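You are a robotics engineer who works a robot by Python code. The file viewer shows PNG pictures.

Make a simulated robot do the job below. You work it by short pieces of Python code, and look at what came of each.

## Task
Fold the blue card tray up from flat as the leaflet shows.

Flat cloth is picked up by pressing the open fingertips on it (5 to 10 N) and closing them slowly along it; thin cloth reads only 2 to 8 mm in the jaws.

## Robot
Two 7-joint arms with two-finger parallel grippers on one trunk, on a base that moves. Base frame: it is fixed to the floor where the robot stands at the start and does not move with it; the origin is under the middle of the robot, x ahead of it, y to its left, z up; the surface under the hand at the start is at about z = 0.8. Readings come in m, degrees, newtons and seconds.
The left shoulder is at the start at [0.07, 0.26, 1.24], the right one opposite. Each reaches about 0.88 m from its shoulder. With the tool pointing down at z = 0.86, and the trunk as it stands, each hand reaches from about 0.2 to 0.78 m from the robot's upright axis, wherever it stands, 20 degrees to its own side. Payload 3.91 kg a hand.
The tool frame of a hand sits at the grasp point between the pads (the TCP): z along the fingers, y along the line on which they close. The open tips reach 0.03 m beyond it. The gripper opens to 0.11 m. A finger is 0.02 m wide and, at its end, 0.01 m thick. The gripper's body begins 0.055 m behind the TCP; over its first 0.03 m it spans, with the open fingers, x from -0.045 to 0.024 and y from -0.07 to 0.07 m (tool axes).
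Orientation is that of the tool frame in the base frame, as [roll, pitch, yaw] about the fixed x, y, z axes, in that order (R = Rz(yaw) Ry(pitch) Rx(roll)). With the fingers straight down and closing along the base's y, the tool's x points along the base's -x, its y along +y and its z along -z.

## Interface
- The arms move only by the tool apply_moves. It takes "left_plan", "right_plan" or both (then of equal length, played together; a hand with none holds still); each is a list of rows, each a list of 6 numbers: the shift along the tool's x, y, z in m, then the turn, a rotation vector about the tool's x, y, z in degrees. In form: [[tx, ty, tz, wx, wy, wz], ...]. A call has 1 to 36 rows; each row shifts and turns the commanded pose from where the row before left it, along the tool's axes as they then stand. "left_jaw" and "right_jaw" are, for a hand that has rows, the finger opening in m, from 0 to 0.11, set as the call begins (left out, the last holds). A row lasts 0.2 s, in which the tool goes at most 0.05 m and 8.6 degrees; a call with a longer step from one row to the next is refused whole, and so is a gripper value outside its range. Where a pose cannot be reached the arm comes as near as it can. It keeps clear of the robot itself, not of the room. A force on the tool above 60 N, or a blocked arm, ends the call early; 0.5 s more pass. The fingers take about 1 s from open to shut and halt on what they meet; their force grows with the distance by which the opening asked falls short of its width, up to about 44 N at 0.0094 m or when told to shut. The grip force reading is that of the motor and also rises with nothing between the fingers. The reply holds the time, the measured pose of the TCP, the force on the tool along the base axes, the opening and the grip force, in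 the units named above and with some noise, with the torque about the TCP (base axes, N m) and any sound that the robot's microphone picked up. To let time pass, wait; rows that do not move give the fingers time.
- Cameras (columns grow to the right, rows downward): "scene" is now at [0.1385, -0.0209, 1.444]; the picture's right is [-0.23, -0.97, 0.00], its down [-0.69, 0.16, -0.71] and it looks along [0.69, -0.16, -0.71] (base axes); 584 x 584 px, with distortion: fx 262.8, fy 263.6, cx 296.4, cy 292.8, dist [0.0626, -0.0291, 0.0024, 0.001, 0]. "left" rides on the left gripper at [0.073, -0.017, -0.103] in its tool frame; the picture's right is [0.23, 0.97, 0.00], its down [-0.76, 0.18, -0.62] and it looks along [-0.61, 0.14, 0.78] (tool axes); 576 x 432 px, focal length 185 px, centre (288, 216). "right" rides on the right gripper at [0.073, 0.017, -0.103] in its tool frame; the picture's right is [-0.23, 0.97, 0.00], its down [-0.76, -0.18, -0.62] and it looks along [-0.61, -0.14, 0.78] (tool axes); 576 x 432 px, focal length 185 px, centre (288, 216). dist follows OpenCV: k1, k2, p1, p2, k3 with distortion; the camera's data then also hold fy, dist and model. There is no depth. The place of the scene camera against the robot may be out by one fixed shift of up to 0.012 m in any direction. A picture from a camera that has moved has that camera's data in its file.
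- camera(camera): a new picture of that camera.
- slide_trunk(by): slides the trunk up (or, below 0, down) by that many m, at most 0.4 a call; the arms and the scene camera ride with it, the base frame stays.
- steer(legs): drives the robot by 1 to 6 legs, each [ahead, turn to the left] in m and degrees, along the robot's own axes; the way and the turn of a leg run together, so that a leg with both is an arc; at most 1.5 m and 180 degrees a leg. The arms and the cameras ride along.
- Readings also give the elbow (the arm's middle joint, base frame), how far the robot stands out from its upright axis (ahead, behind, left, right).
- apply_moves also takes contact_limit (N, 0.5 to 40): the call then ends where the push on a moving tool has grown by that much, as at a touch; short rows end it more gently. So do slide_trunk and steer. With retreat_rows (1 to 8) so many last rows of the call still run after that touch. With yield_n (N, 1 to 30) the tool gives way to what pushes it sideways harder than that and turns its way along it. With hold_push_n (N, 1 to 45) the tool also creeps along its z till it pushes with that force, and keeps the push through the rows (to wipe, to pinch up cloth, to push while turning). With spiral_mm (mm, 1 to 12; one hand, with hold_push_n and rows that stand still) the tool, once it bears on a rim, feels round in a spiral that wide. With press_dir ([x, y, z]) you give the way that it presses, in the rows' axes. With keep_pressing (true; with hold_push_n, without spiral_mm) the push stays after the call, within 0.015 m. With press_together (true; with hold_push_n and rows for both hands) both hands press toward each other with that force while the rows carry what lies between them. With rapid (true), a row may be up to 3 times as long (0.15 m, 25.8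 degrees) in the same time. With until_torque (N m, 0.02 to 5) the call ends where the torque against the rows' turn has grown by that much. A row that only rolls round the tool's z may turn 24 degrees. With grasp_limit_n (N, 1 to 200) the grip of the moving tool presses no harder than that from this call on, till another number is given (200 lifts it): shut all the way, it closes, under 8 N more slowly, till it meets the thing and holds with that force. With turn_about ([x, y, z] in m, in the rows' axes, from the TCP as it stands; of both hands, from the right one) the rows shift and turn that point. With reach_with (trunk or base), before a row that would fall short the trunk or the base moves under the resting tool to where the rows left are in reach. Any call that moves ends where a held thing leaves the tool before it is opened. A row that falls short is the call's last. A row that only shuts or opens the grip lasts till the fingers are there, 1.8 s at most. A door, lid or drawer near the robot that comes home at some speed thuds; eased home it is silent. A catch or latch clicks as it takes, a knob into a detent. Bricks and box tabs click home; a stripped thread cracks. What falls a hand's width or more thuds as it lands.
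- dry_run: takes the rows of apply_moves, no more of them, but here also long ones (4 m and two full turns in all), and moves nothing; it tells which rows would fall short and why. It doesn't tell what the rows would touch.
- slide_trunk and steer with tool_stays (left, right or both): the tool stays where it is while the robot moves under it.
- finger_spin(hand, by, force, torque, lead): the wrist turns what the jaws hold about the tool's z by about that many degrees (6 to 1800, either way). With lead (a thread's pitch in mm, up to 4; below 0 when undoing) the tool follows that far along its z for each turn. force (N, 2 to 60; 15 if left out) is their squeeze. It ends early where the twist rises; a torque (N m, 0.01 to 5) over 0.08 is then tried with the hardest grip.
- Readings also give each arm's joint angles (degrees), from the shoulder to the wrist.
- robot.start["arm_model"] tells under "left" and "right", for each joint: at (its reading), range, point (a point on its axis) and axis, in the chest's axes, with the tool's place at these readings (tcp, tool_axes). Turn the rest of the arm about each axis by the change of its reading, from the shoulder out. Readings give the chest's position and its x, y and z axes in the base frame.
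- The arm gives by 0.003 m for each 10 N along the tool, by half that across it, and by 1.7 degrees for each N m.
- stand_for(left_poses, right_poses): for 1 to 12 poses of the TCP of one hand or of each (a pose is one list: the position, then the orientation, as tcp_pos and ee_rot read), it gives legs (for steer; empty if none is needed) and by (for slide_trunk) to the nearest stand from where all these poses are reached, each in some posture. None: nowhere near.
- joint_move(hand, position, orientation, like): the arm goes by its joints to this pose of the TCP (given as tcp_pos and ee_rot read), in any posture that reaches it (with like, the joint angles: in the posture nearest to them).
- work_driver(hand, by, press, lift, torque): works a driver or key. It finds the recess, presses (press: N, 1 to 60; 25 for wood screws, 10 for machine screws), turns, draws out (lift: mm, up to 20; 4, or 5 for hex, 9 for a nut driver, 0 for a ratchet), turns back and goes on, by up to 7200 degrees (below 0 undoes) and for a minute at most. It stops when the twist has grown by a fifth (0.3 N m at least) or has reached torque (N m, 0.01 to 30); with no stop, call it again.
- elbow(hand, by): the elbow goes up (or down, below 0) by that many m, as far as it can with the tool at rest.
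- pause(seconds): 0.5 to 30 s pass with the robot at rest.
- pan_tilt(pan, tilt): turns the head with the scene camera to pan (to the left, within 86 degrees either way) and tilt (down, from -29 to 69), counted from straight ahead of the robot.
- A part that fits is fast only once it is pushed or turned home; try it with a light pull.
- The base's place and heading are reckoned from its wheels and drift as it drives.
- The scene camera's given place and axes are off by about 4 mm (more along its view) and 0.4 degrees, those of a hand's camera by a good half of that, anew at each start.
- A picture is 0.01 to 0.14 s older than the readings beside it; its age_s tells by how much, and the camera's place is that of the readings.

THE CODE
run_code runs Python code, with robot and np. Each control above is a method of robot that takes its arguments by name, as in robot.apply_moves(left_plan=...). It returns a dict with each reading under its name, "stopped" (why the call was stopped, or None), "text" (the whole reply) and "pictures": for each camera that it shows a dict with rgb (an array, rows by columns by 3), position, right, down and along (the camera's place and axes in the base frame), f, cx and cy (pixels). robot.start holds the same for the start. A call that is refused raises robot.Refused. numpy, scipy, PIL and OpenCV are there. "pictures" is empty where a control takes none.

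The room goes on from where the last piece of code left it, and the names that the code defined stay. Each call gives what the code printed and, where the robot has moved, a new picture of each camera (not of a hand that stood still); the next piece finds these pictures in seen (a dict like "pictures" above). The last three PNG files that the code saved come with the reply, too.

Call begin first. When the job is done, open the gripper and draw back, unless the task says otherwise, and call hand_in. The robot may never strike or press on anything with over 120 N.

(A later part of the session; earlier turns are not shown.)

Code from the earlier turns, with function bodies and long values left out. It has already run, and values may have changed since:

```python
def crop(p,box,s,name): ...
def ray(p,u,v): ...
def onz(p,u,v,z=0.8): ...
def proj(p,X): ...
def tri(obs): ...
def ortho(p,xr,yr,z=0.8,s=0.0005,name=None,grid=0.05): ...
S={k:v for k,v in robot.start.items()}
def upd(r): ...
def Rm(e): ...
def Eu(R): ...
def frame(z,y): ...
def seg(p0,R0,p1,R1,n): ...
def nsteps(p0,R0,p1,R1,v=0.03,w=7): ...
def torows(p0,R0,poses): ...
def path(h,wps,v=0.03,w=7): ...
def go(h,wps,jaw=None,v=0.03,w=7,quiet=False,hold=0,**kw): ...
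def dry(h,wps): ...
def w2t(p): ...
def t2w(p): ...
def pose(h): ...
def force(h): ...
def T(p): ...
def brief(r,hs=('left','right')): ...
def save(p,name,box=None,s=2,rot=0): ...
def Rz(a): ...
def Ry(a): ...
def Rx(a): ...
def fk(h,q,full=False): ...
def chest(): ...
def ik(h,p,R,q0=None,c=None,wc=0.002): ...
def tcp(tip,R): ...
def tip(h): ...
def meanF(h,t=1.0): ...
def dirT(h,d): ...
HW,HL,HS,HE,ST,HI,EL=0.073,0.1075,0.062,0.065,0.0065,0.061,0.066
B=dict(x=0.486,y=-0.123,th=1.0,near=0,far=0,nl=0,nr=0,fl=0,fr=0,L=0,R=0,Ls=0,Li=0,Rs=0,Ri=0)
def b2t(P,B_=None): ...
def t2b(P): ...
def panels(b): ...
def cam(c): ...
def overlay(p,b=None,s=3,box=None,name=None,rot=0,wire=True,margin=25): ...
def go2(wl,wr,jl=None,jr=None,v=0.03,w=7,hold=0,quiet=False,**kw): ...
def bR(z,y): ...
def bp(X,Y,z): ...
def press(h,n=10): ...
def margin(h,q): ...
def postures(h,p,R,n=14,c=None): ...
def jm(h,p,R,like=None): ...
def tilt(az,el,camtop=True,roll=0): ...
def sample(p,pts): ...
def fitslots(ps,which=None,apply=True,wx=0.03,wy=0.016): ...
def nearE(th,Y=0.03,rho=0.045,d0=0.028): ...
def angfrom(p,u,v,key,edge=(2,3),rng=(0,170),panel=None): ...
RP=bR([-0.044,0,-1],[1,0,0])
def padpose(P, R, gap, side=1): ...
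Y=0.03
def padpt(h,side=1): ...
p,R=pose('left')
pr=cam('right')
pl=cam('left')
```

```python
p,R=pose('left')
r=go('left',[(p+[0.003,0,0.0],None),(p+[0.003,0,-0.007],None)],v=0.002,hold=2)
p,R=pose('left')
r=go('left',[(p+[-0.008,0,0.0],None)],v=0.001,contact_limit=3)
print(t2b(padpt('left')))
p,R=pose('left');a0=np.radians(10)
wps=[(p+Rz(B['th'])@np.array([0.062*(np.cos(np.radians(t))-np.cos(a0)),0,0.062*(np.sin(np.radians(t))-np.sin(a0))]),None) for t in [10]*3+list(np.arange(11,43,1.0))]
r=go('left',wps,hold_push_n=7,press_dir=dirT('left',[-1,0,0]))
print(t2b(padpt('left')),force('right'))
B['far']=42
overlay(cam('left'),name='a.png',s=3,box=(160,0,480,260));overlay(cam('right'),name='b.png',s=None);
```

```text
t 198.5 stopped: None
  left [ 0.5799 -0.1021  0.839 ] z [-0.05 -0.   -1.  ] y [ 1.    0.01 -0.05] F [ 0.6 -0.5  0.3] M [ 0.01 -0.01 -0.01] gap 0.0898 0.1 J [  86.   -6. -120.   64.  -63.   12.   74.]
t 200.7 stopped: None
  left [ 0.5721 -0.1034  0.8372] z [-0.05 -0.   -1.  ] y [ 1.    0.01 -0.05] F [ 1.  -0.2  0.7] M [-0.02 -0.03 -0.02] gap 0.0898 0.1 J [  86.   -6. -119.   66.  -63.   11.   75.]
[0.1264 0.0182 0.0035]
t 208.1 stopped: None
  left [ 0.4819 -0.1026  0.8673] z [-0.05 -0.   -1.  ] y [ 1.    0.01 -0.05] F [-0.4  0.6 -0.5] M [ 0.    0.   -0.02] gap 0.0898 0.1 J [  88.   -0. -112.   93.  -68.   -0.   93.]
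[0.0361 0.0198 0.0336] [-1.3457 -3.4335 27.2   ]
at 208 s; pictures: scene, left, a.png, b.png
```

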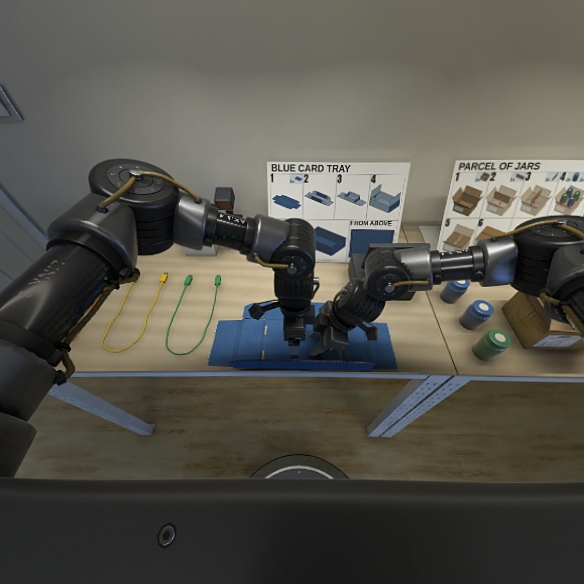

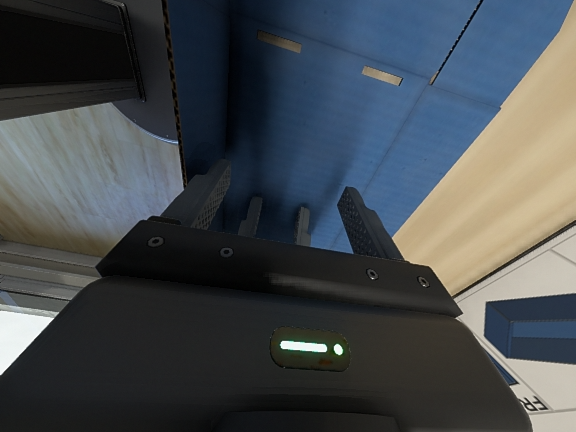

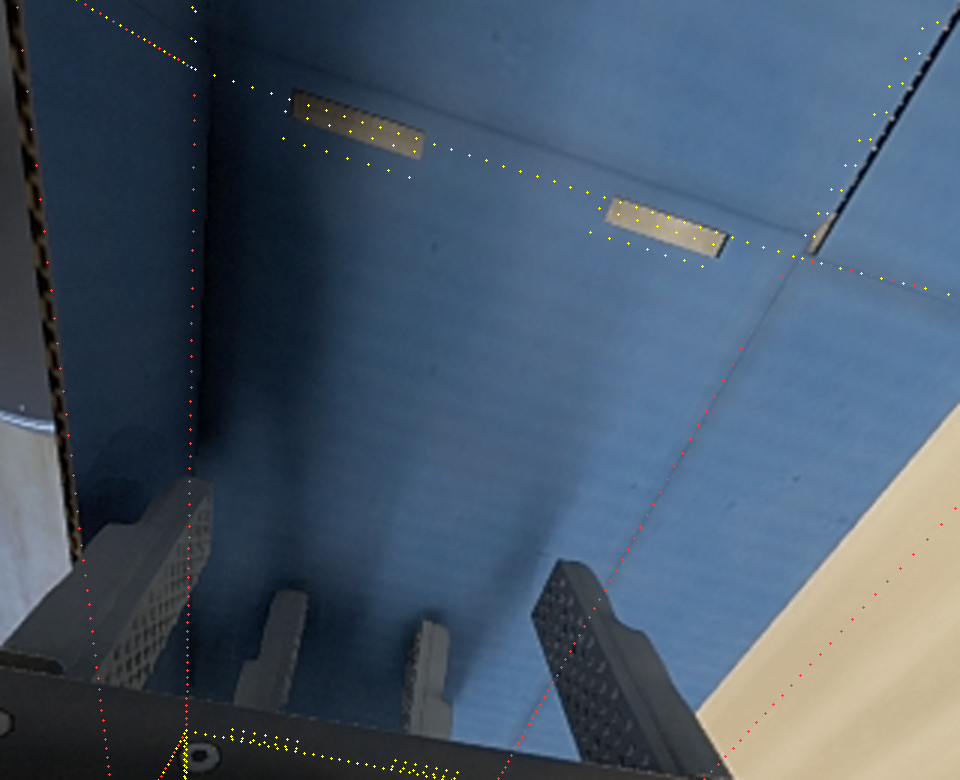

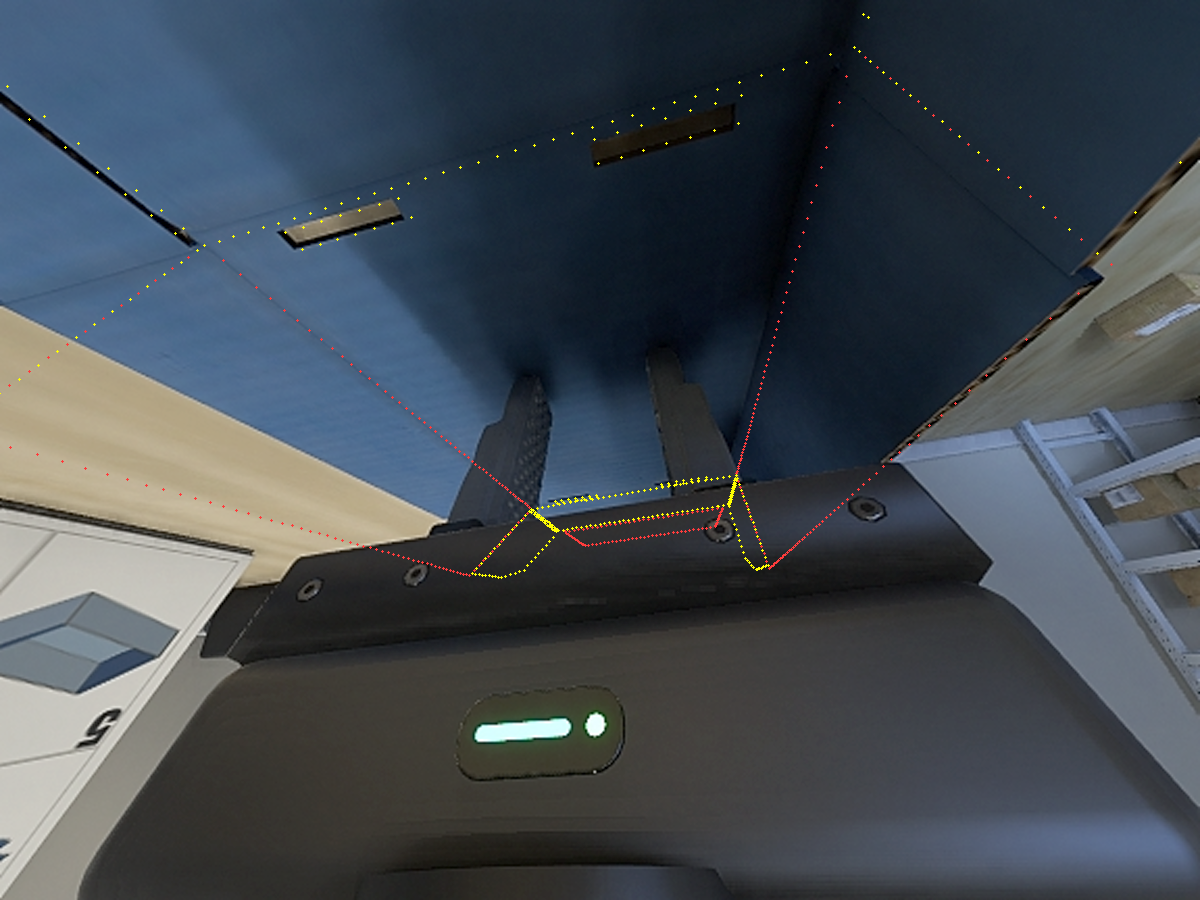

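```python
pr=cam('right');print(angfrom(pr,60,178,'far',rng=(-10,90)),angfrom(pr,1,147,'far',rng=(-10,90)))
RP=bR([-0.12,0,-1],[1,0,0]);Y=0.02
r=go('left',[padpose(bp(0.144,Y,0.04),RP,0.09),padpose(bp(0.144,Y,0.012),RP,0.09)],hold=2)
r=go('left',[padpose(bp(0.142,Y,-0.005),RP,0.09)],v=0.0015,contact_limit=2.5)
print(t2b(padpt('left')))
p,R=pose('left')
r=go('left',[(p+[-0.012,0,0.0],None)],v=0.001,contact_limit=4)
print(t2b(padpt('left')))
print(meanF('left'))
save(cam('right'),'a.png',(60,140,260,290),6)
```

```text
[(np.float64(3.0), np.float64(0.0001))] [(np.float64(1.5), np.float64(0.0006))]
t 209.7 stopped: None
  left [ 0.5914 -0.1005  0.8484] z [-0.11  0.   -0.99] y [ 0.99  0.01 -0.11] F [-0.6 -0.4 -0.2] M [-0.01 -0.01 -0.04] gap 0.0898 0.1 J [  86.   -9. -119.   54.  -67.   19.   66.]
t 212.2 stopped: stopped in row 10 (left hand): the force on the tool changed by as much as was asked; the commanded pose now lies on the row's line, as far along as the tool got
  left [ 0.5916 -0.1028  0.8358] z [-0.12  0.   -0.99] y [ 0.99  0.01 -0.12] F [1.  0.  0.1] M [-0.03 -0.02 -0.01] gap 0.0898 0.0 J [  85.  -10. -120.   52.  -66.   19.   65.]
[ 0.1435  0.0188 -0.0008]
t 215.4 stopped: stopped in row 13 (left hand): the force on the tool changed by as much as was asked; the commanded pose now lies on the row's line, as far along as the tool got
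  left [ 0.5796 -0.102   0.8384] z [-0.12  0.   -0.99] y [ 0.99  0.01 -0.12] F [-0.3 -0.2  1.6] M [-0.04 -0.11  0.04] gap 0.0897 0.1 J [  85.   -8. -118.   56.  -67.   17.   68.]
[0.1315 0.0197 0.0019]
[-1.0228  0.8086  1.6   ]
at 216 s; pictures: scene, left, a.png
```

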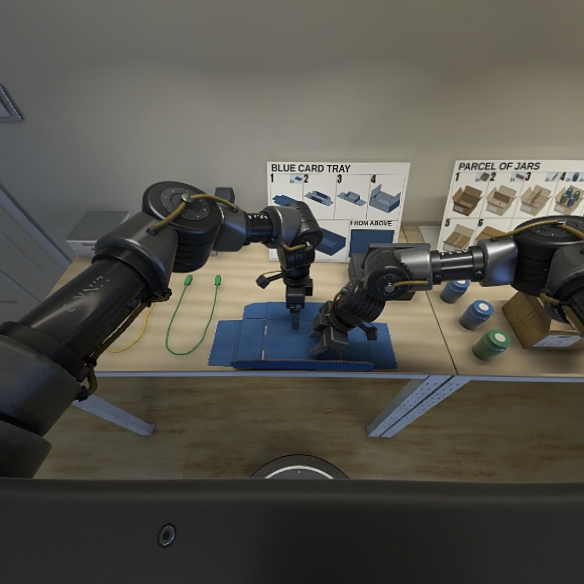

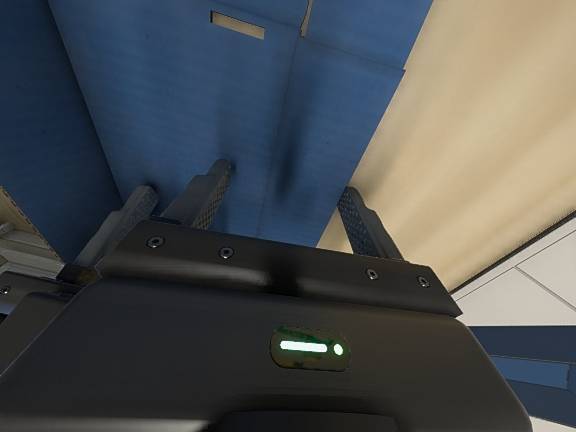

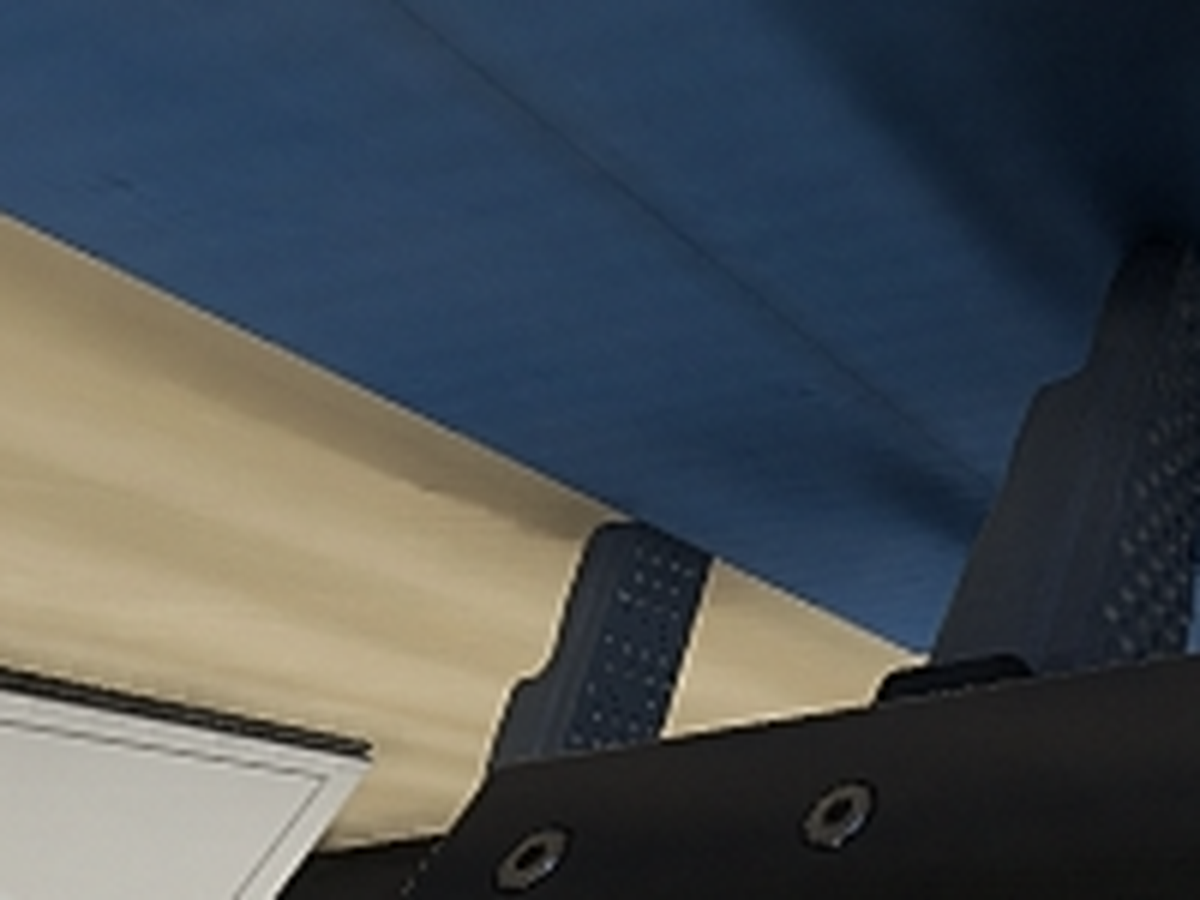

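```python
RP=bR([-0.05,0,-1],[1,0,0]);Y=0.02
r=go('left',[padpose(bp(0.133,Y,0.010),RP,0.09),padpose(bp(0.142,Y,0.010),RP,0.09)],v=0.005,hold=2)
r=go('left',[padpose(bp(0.141,Y,-0.005),RP,0.09)],v=0.0015,contact_limit=2.5)
print(t2b(padpt('left')))
def slide_to(X):
    d=X-t2b(padpt('left'))[0];p,R=pose('left')
    r=go('left',[(p,None),(p,None),(p+Rz(B['th'])@[d,0,0],None)],v=0.001,hold=2,hold_push_n=3,press_dir=dirT('left',[0,0,-1]))
    print(t2b(padpt('left')))
slide_to(0.132)
print(meanF('left'),S['left_finger_gap'])
save(cam('right'),'a.png',(60,140,260,290),6)
```

```text
t 217.4 stopped: None
  left [ 0.5886 -0.1012  0.8416] z [-0.05 -0.01 -1.  ] y [ 1.    0.01 -0.05] F [-0.7  0.7  0.2] M [0.01 0.03 0.  ] gap 0.09 0.0 J [  85.   -7. -117.   60.  -65.   12.   69.]
t 219.6 stopped: stopped in row 9 (left hand): the force on the tool changed by as much as was asked; the commanded pose now lies on the row's line, as far along as the tool got
  left [ 0.5894 -0.1018  0.8335] z [-0.05 -0.   -1.  ] y [ 1.    0.01 -0.05] F [ 0.3 -0.5 -0.7] M [0.03 0.02 0.  ] gap 0.09 0.2 J [  84.   -7. -118.   59.  -65.   12.   69.]
[ 0.1436  0.0196 -0.0003]
t 223.1 stopped: None
  left [ 0.5787 -0.1024  0.8329] z [-0.04 -0.   -1.  ] y [ 1.    0.01 -0.04] F [7.1 0.  3.6] M [ 0.03 -0.42 -0.1 ] gap 0.0909 3.4 J [  84.   -6. -116.   63.  -65.    8.   71.]
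[ 0.1338  0.0191 -0.0003]
[ 7.2524 -0.757   3.5   ] 0.0909
at 224 s; pictures: scene, left, a.png
```

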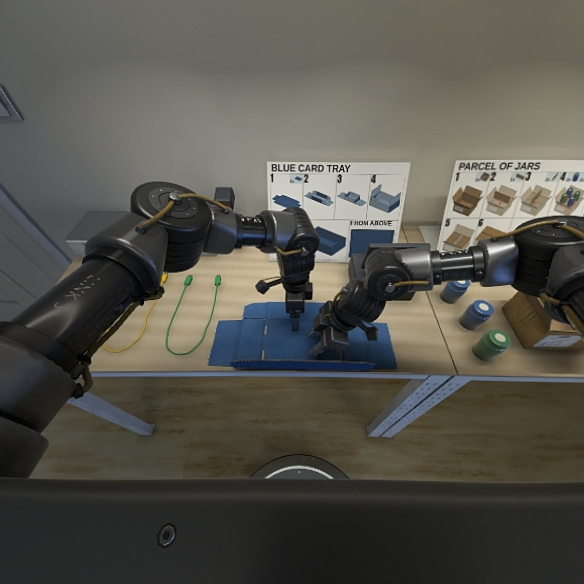

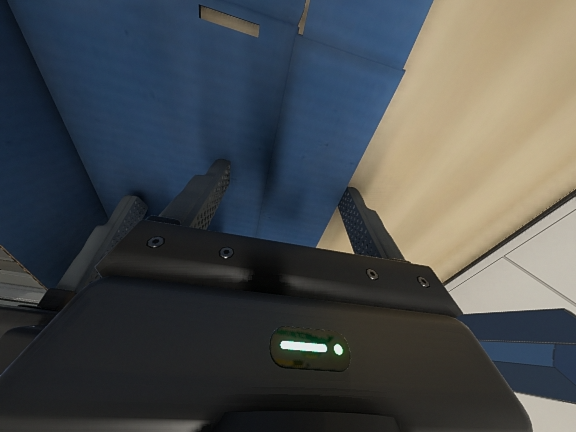

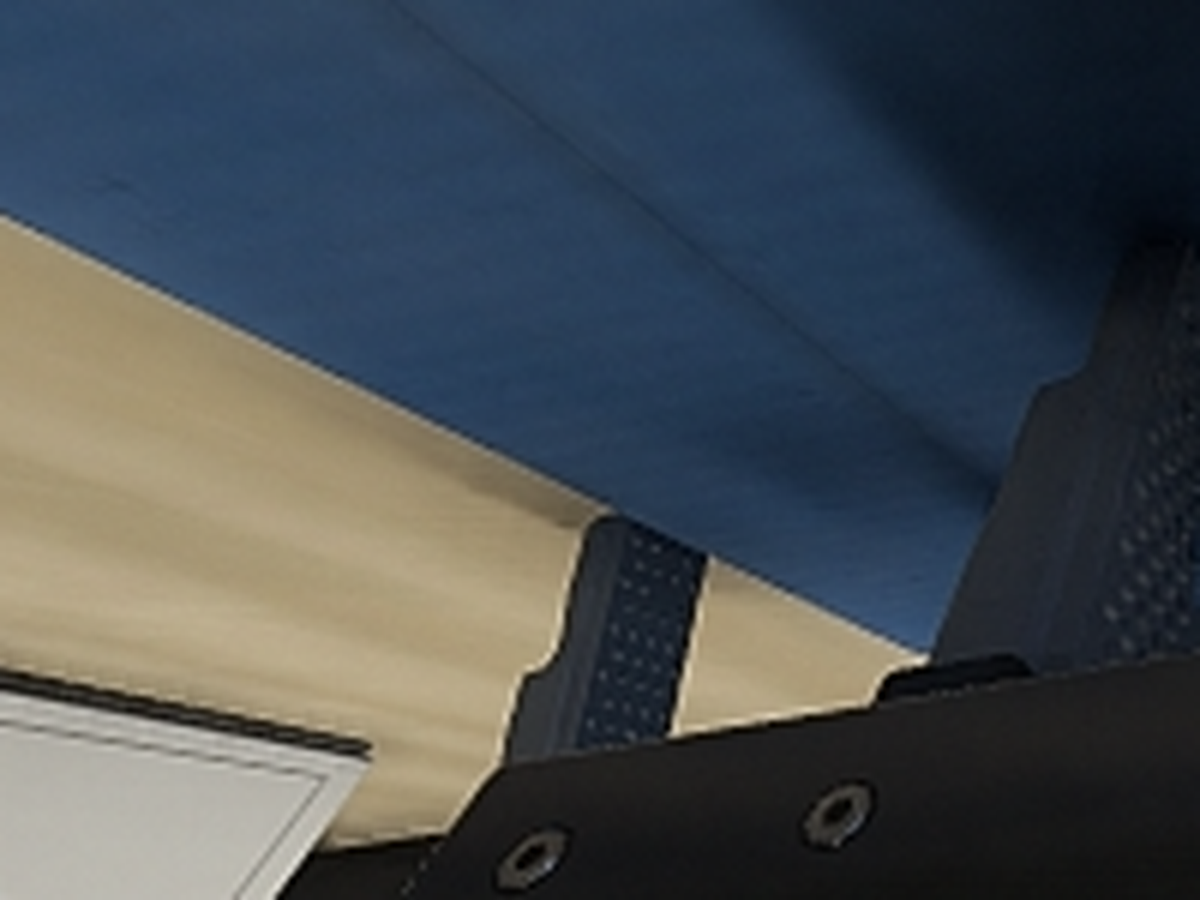

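```python
p,R=pose('left');a0=np.radians(1.5)
def arc(t,extra): return (p+Rz(B['th'])@np.array([0.062*(np.cos(np.radians(t))-np.cos(a0))-extra,0,0.062*(np.sin(np.radians(t))-np.sin(a0))]),None)
r=go('left',[arc(t,0.001*min(1,t/15)) for t in np.arange(2,31,1.5)],hold=2)
print(t2b(padpt('left')),force('right'))
B['far']=30
overlay(cam('left'),name='a.png',s=3,box=(160,0,480,260));overlay(cam('right'),name='b.png',s=None);
```

```text
t 228.6 stopped: None
  left [ 0.5669 -0.101   0.8618] z [-0.05  0.   -1.  ] y [ 1.    0.01 -0.05] F [ 0.3 -0.2  0.4] M [ 0.02 -0.02 -0.02] gap 0.0901 0.0 J [  87.   -4. -113.   69.  -68.    8.   75.]
[0.1213 0.0209 0.028 ] [-4.0566 -1.7303 28.2   ]
at 229 s; pictures: scene, left, a.png, b.png
```

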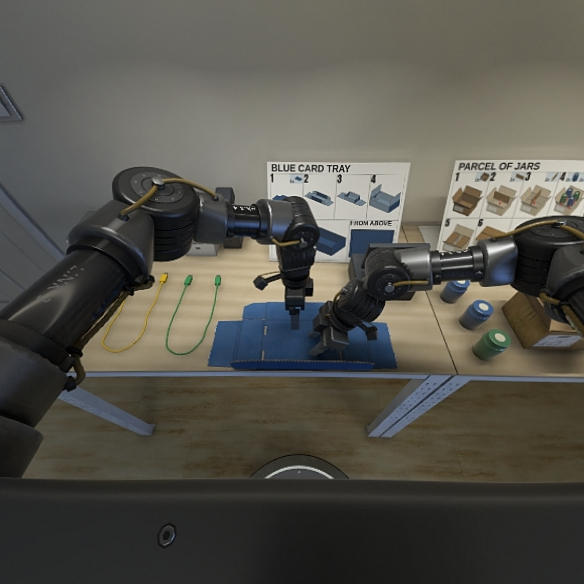

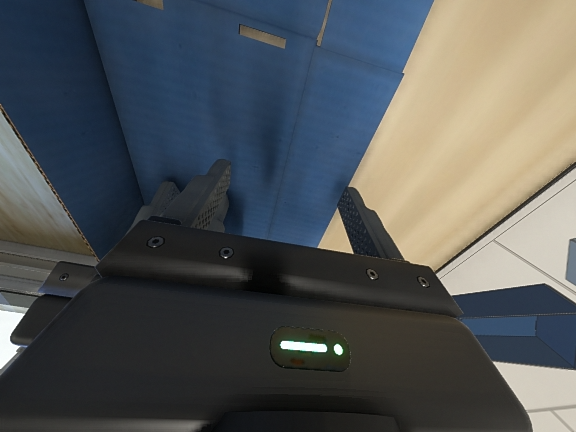

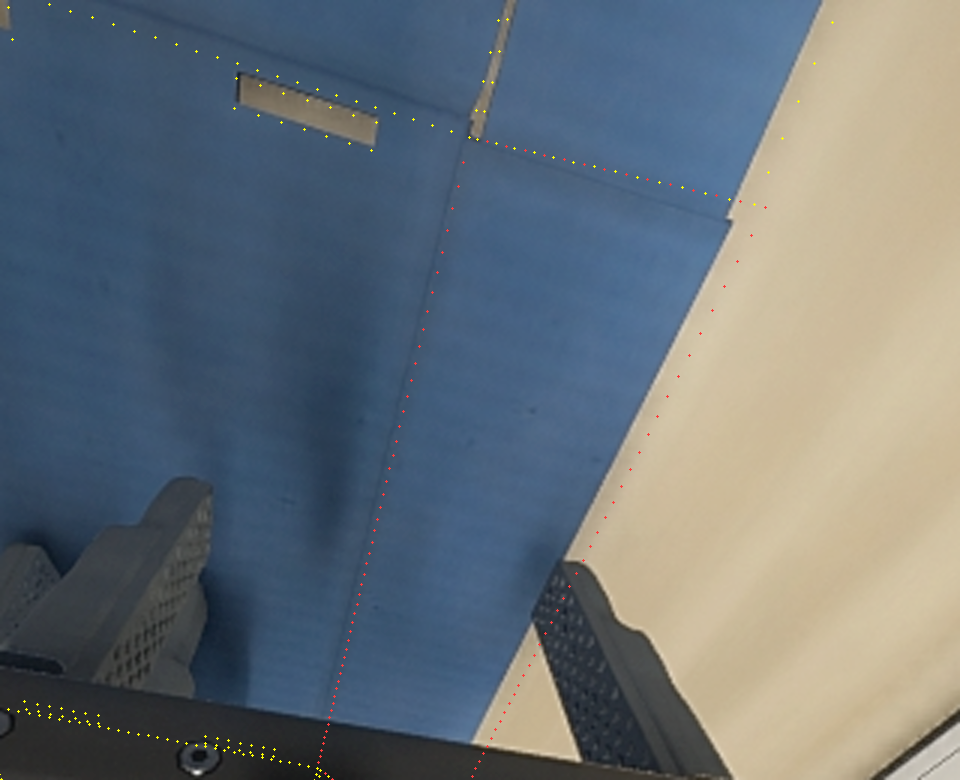

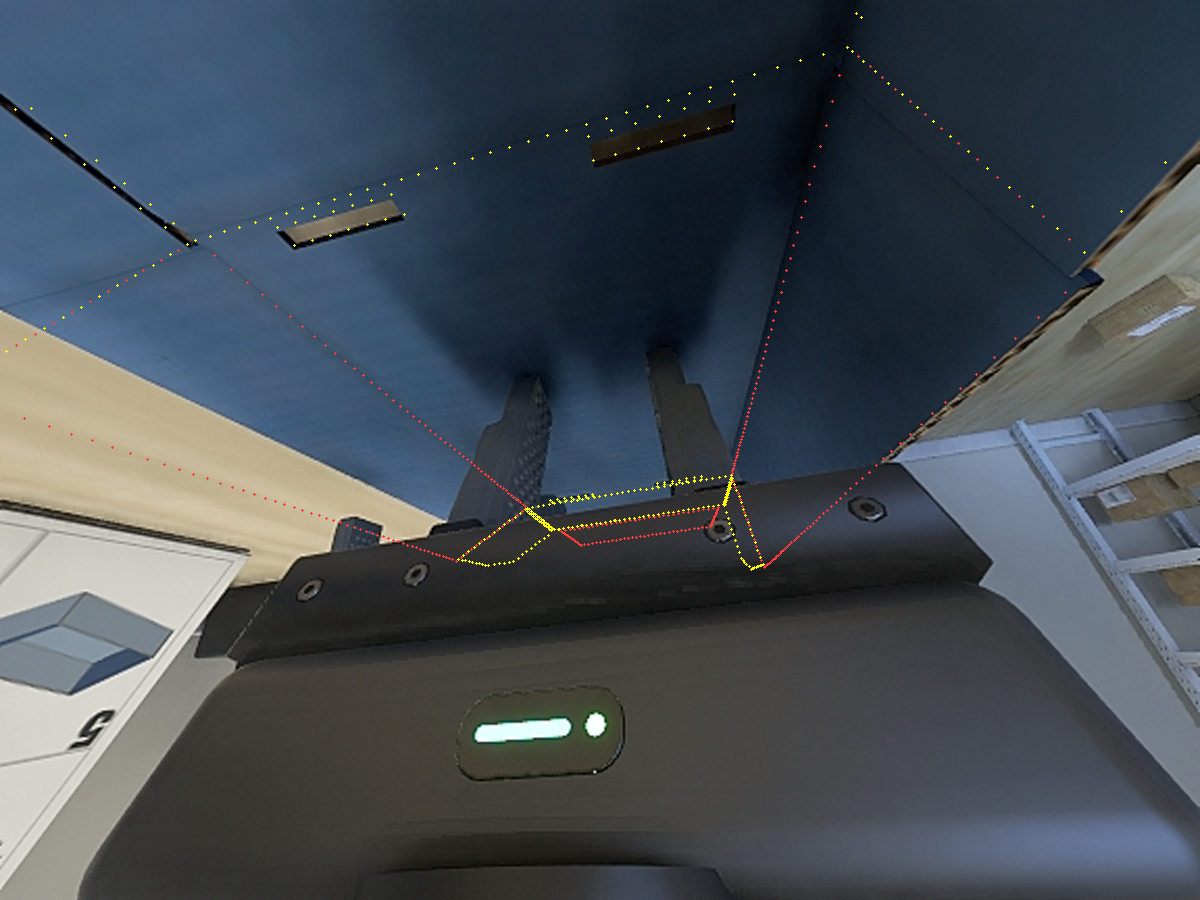

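```python
def far_angle():
    pr=cam('right');im=pr['rgb'].astype(float);out=[]
    for u in(15,40,65,90):
        col=im[:,u-1:u+2].mean(1);m=col[:,0]>col[:,2]
        v=[i for i in range(100,280) if m[i:i+4].all()]
        if v: out+=[float(a) for a,e in angfrom(pr,u,v[0]-0.5,'far',rng=(-10,90)) if e<0.002]
    print('far',out);return np.median(out)
th=far_angle()
def seat(th):
    X=HW+0.062*np.cos(np.radians(th))
    z=t2b(padpt('left'))[2]
    r=go('left',[padpose(bp(X+0.009,Y,max(z,0.012)+0.002),RP,0.09),padpose(bp(X+0.009,Y,0.010),RP,0.09)],v=0.008,hold=2,quiet=True)
    r=go('left',[padpose(bp(X+0.007,Y,-0.005),RP,0.09)],v=0.0015,contact_limit=2.5,quiet=True)
    print(t2b(padpt('left')))
    slide_to(X-0.003)
seat(th)
p,R=pose('left')
r=go('left',[(p+[0,0,0.011],None)],v=0.002,hold_push_n=9,press_dir=dirT('left',[-1,0,0]))
print(t2b(padpt('left')));far_angle()
p,R=pose('left')
r=go('left',[(p+[0.012,0,0.0],None)],v=0.004,hold=2)
th=far_angle()
```

```text
far [2.0, 2.0, 2.5, 2.5]
[ 0.142   0.0197 -0.0016]
t 236.0 stopped: None
  left [ 0.5778 -0.102   0.8333] z [-0.04 -0.   -1.  ] y [ 1.    0.01 -0.04] F [2.9 0.3 4.8] M [ 0.04 -0.3  -0.01] gap 0.0903 1.8 J [  84.   -6. -115.   62.  -66.    8.   70.]
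[0.1326 0.0196 0.0001]
t 237.6 stopped: None
  left [ 0.5781 -0.1017  0.8406] z [-0.04 -0.   -1.  ] y [ 1.    0.01 -0.04] F [ 7.2 -0.9 -0.7] M [-0.   -0.18 -0.1 ] gap 0.0907 3.7 J [  85.   -5. -114.   64.  -67.    8.   71.]
[0.1331 0.0197 0.0073]
far [10.5, 10.5, 10.0, 10.5]
t 238.9 stopped: None
  left [ 0.5868 -0.1034  0.8417] z [-0.05 -0.   -1.  ] y [ 1.    0.01 -0.05] F [ 0.7  0.7 -0.8] M [ 0.03 -0.02  0.01] gap 0.0899 0.0 J [  85.   -6. -115.   60.  -67.   10.   69.]
far [4.5, 4.0, 4.0, 4.5]
at 239 s; pictures: scene, left
```

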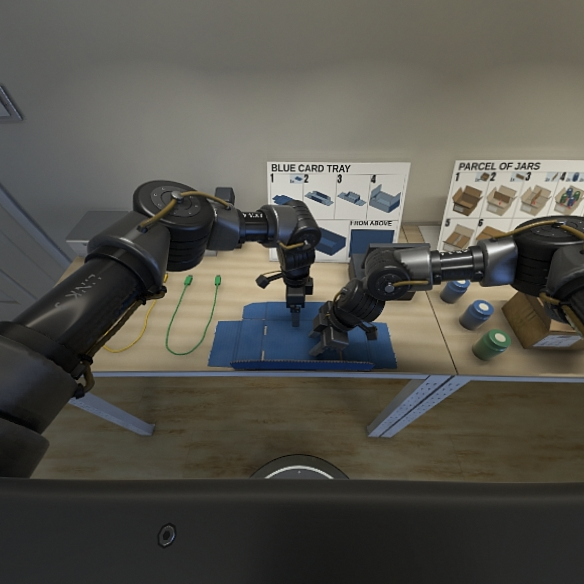

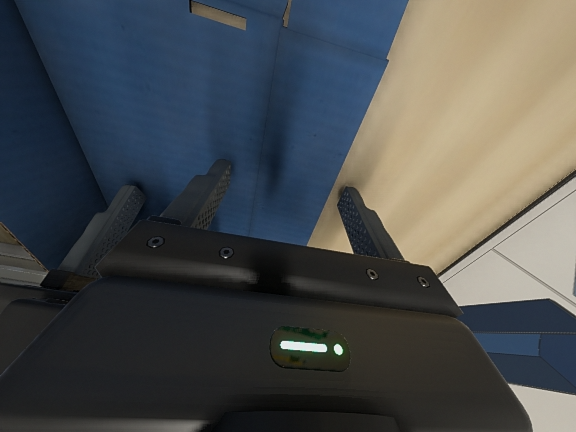

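```python
seat(3)
tcur=2
for tn in(10,18,26,34,42):
    p,R=pose('left')
    d=Rz(B['th'])@np.array([0.062*(np.cos(np.radians(tn))-np.cos(np.radians(tcur))),0,0.062*(np.sin(np.radians(tn))-np.sin(np.radians(tcur)))])
    r=go('left',[(p+d,None)],v=0.002,hold_push_n=9 if tn<30 else 7,press_dir=dirT('left',[-1,0,0]))
    print(t2b(padpt('left')));a=far_angle();tcur=tn
    if force('left')[0]<2 or a<tn-5:break
B['far']=a
overlay(cam('left'),name='a.png',s=3,box=(160,0,480,260));overlay(cam('right'),name='b.png',s=None);
```

```text
[ 0.144   0.0196 -0.0002]
t 245.6 stopped: None
  left [ 0.5794 -0.1026  0.8327] z [-0.05 -0.   -1.  ] y [ 1.    0.01 -0.05] F [ 3.3 -0.   1.8] M [ 0.02 -0.2  -0.07] gap 0.0906 2.4 J [  84.   -6. -115.   62.  -67.    8.   70.]
[ 0.1341  0.0189 -0.0008]
t 247.0 stopped: None
  left [ 0.578  -0.1019  0.8388] z [-0.04 -0.   -1.  ] y [ 1.    0.01 -0.04] F [ 7.4 -1.  -1.1] M [ 0.   -0.22 -0.04] gap 0.0911 4.3 J [  84.   -5. -114.   63.  -67.    8.   71.]
[0.1331 0.0195 0.0053]
far [10.5, 10.5, 10.0, 10.5]
t 248.4 stopped: None
  left [ 0.5756 -0.1021  0.8472] z [-0.04 -0.   -1.  ] y [ 1.    0.01 -0.04] F [ 8.4 -1.2 -1.1] M [-0.02 -0.18 -0.05] gap 0.091 4.4 J [  85.   -4. -113.   65.  -68.    8.   71.]
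[0.1306 0.0193 0.0137]
far [18.0, 18.5, 18.5, 18.0]
t 249.7 stopped: None
  left [ 0.5731 -0.1014  0.8549] z [-0.05 -0.   -1.  ] y [ 1.    0.01 -0.05] F [ 7.8 -0.3 -1. ] M [-0.05 -0.12 -0.05] gap 0.091 3.6 J [  86.   -4. -112.   66.  -69.    7.   72.]
[0.1281 0.0202 0.0213]
far [26.0, 25.0, 25.0, 25.5]
t 251.1 stopped: None
  left [ 0.571  -0.1003  0.8632] z [-0.05 -0.   -1.  ] y [ 1.    0.01 -0.05] F [ 5.3 -1.4 -2.7] M [-0.03 -0.1  -0.02] gap 0.0905 2.6 J [  86.   -4. -112.   68.  -70.    7.   73.]
[0.1256 0.0213 0.0294]
far [33.5, 34.0, 33.5, 33.0]
t 252.5 stopped: None
  left [ 0.5652 -0.1025  0.8687] z [-0.05 -0.   -1.  ] y [ 1.    0.01 -0.05] F [ 5.3 -1.9 -1.4] M [-0.07 -0.11 -0.04] gap 0.0905 2.6 J [  87.   -3. -111.   70.  -70.    7.   74.]
[0.1197 0.0191 0.0349]
far [41.5, 41.5, 41.5]
at 252 s; pictures: scene, left, a.png, b.png
```

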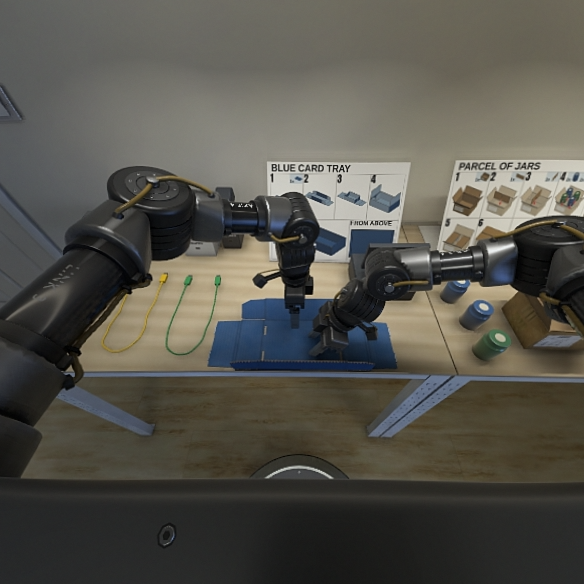

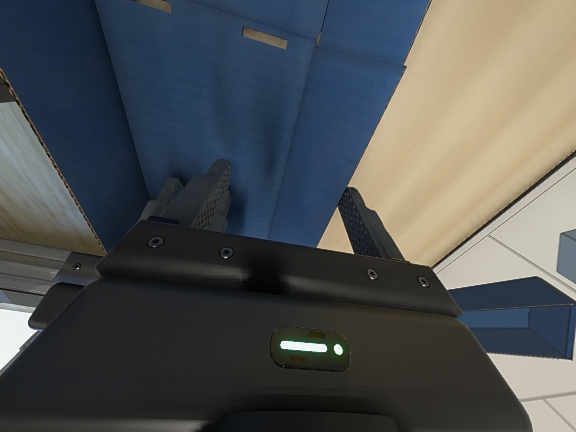

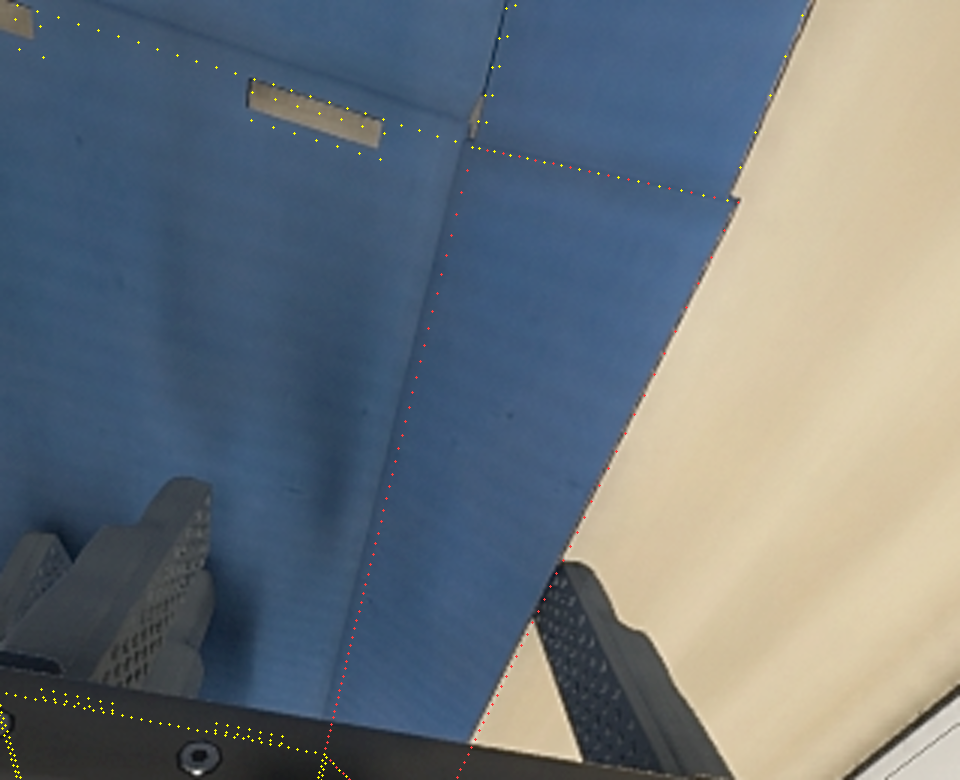

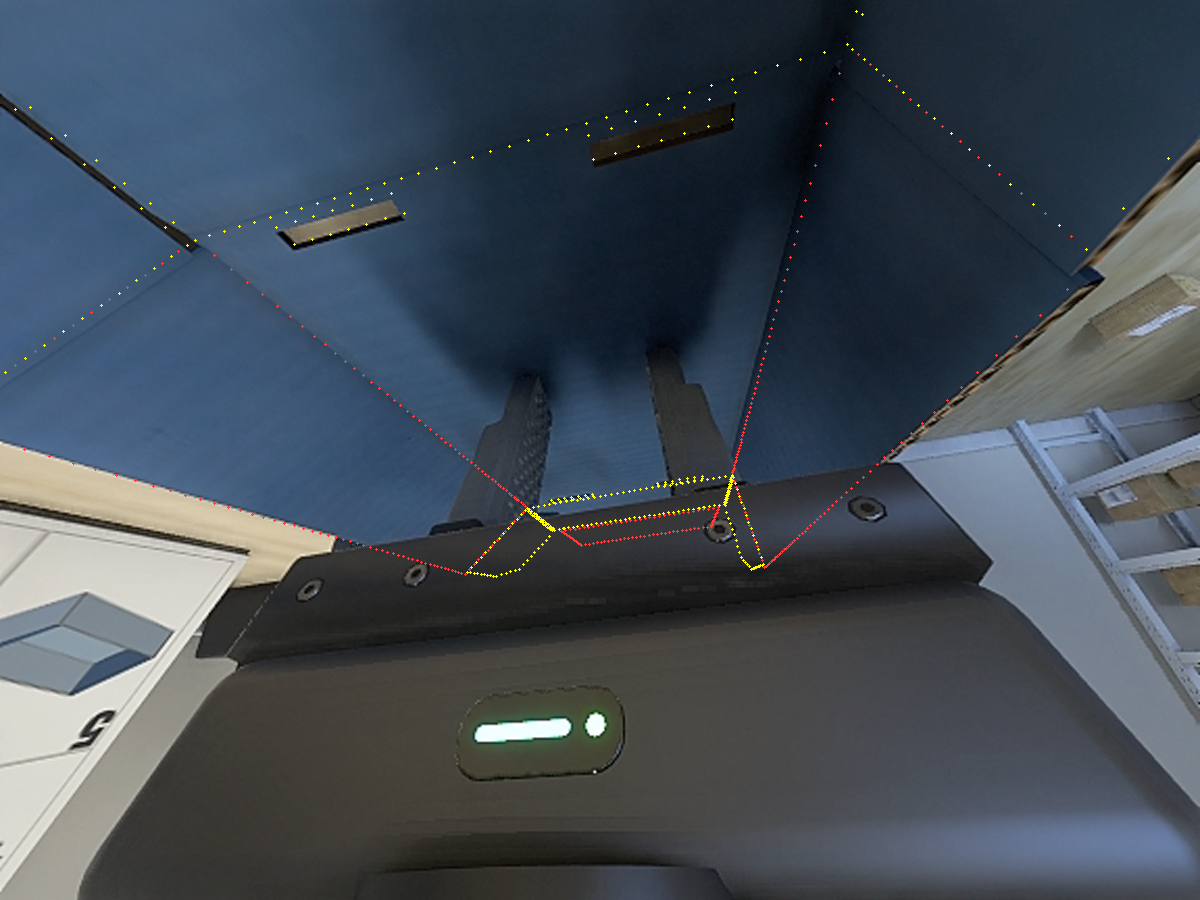

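```python
def farP(th,e=0.016):
    a=np.radians(th)
    if th<=88: return padpose(bp(HW+0.062*np.cos(a)+0.0005,Y,0.062*np.sin(a)-e+0.001),RP,0.09)
    rho=0.062-e
    return padpose(bp(HW+rho*np.cos(a)+0.001*np.sin(a),Y,rho*np.sin(a)+0.001-0.001*np.cos(a)),RP,0.09)
r=go('left',[padpose(bp(0.128,Y,0.028),RP,0.09),padpose(bp(0.139,Y,0.020),RP,0.09)],v=0.004,hold=2)
th=far_angle()
r=go('left',[padpose(bp(0.139,Y,max(0.003,0.062*np.sin(np.radians(th))-0.017)),RP,0.09)],v=0.004,hold=2)
r=go('left',[farP(t) for t in np.arange(th-2,60,3)],contact_limit=13,hold=2)
far_angle()
if not r['stopped']:
    r=go('left',[farP(t) for t in np.arange(60,101,4)],contact_limit=10,hold=2)
    B['far']=100
overlay(cam('left'),name='a.png',s=None);overlay(cam('right'),name='b.png',s=None);
```

```text
t 254.3 stopped: None
  left [ 0.5837 -0.1002  0.855 ] z [-0.06 -0.   -1.  ] y [ 1.    0.01 -0.06] F [ 0.5  0.1 -0.1] M [ 0.    0.02 -0.03] gap 0.0901 0.0 J [  86.   -5. -113.   62.  -69.    9.   69.]
far [17.0, 17.0, 17.0, 16.5]
t 255.9 stopped: None
  left [ 0.5842 -0.1026  0.8345] z [-0.04 -0.   -1.  ] y [ 1.    0.01 -0.04] F [0.8 0.2 0.1] M [-0.03  0.02  0.02] gap 0.0901 0.0 J [  84.   -6. -114.   60.  -67.    8.   68.]
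t 259.5 stopped: None
  left [ 0.5576 -0.0999  0.8731] z [-0.04  0.   -1.  ] y [ 1.    0.01 -0.04] F [8.  0.5 3.2] M [ 0.   -0.35 -0.02] gap 0.091 3.6 J [  88.   -2. -111.   74.  -70.    6.   77.]
far [54.0, 86.5, 53.5, 53.5, 89.0]
t 262.4 stopped: None
  left [ 0.5093 -0.1039  0.8789] z [-0.06  0.   -1.  ] y [ 1.    0.01 -0.06] F [ 5.9  0.1 -0.9] M [ 0.03 -0.09 -0.01] gap 0.0907 2.2 J [  91.   -1. -112.   88.  -68.    5.   89.]
at 262 s; pictures: scene, left, a.png, b.png
```

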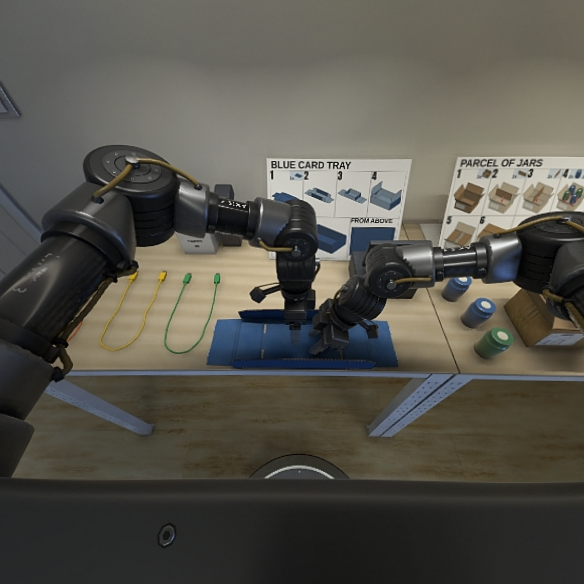

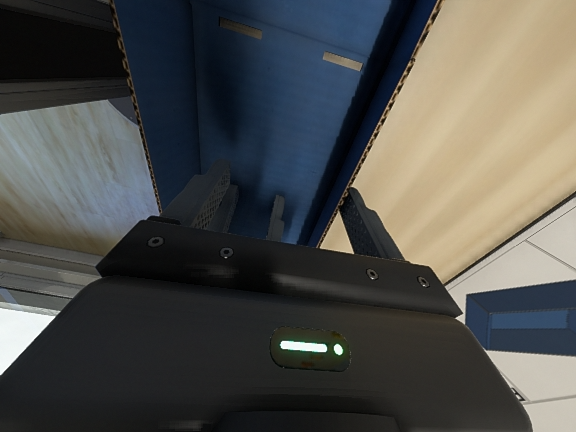

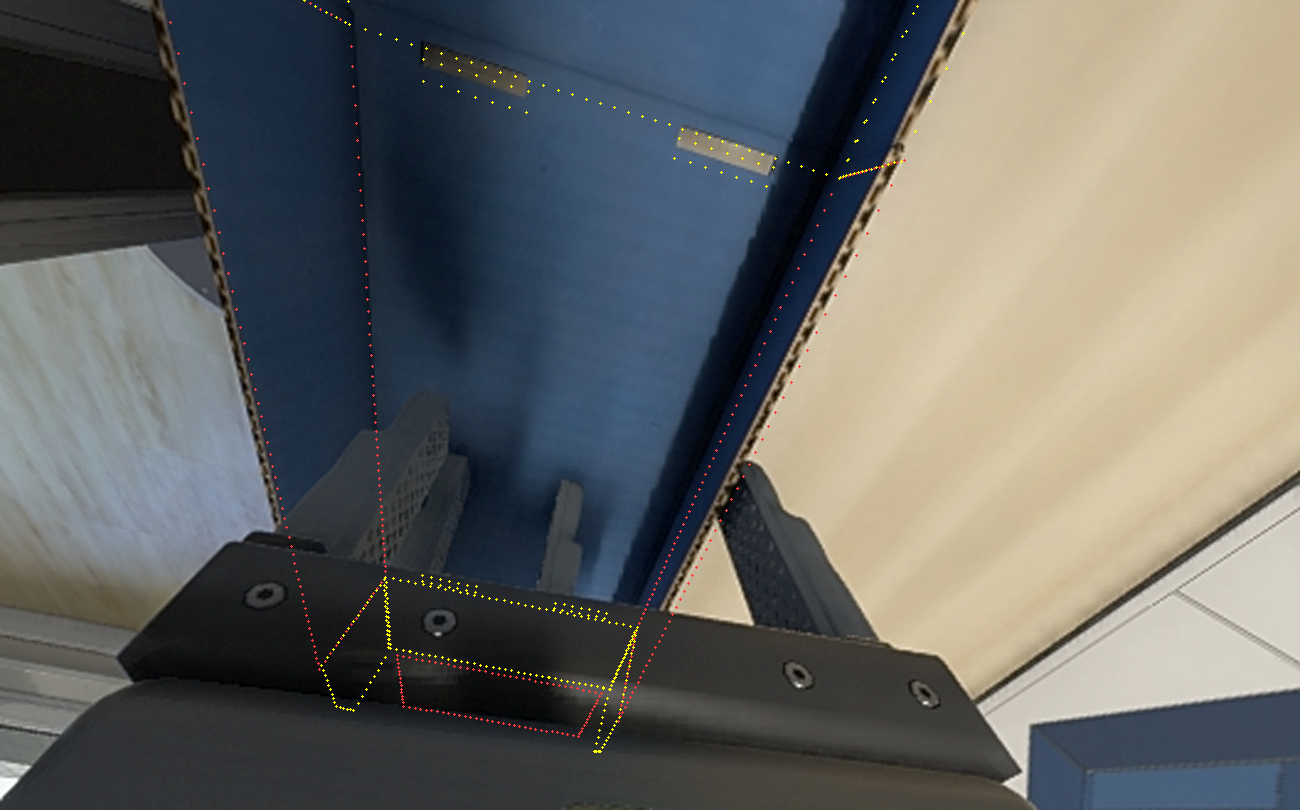

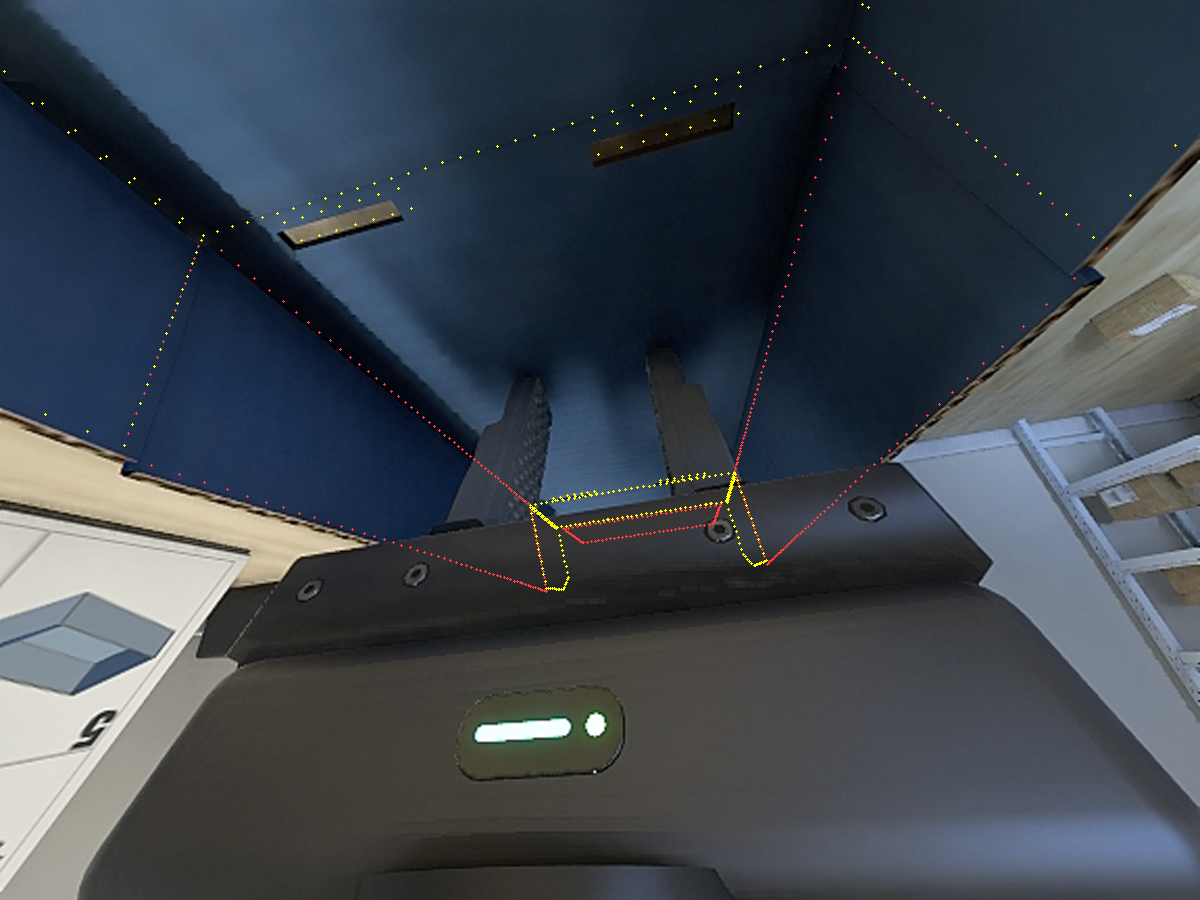

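```python
r=go('left',[farP(t) for t in np.arange(104,129,4)],contact_limit=10,hold=5)
B['far']=128
overlay(cam('right'),name='a.png',s=None)
r=go('left',[farP(t) for t in (118,108,98,88,78)],hold=1)
p,R=pose('left')
r=go('left',[(p+[0.003,0,0.035],None),(tcp(bp(0,0.06,0.09),RP),RP)],hold=2)
B['far']=87
pl=cam('left');pr=cam('right')
overlay(pl,name='b.png',s=None);overlay(pr,name='c.png',s=None);
```

```text
t 265.0 stopped: None
  left [ 0.4911 -0.1031  0.8706] z [-0.05 -0.01 -1.  ] y [ 1.    0.01 -0.05] F [ 5.7 -1.6  2.4] M [-0.06 -0.23 -0.13] gap 0.0908 2.9 J [  90.    0. -111.   92.  -68.    2.   92.]
t 266.4 stopped: None
  left [ 0.5304 -0.1     0.8761] z [-0.06  0.   -1.  ] y [ 1.    0.01 -0.06] F [-0.5 -0.5 -0.4] M [ 0.01  0.   -0.02] gap 0.0899 0.0 J [  91.   -1. -112.   82.  -68.    7.   84.]
t 267.8 stopped: None
  left [ 0.4901 -0.0636  0.9222] z [-0.04  0.   -1.  ] y [ 1.    0.01 -0.04] F [ 0.1  0.1 -0.8] M [ 0.01  0.   -0.02] gap 0.0899 0.1 J [  98.    6. -112.  102.  -67.    6.   96.]
at 268 s; pictures: scene, left, a.png, b.png, c.png
```

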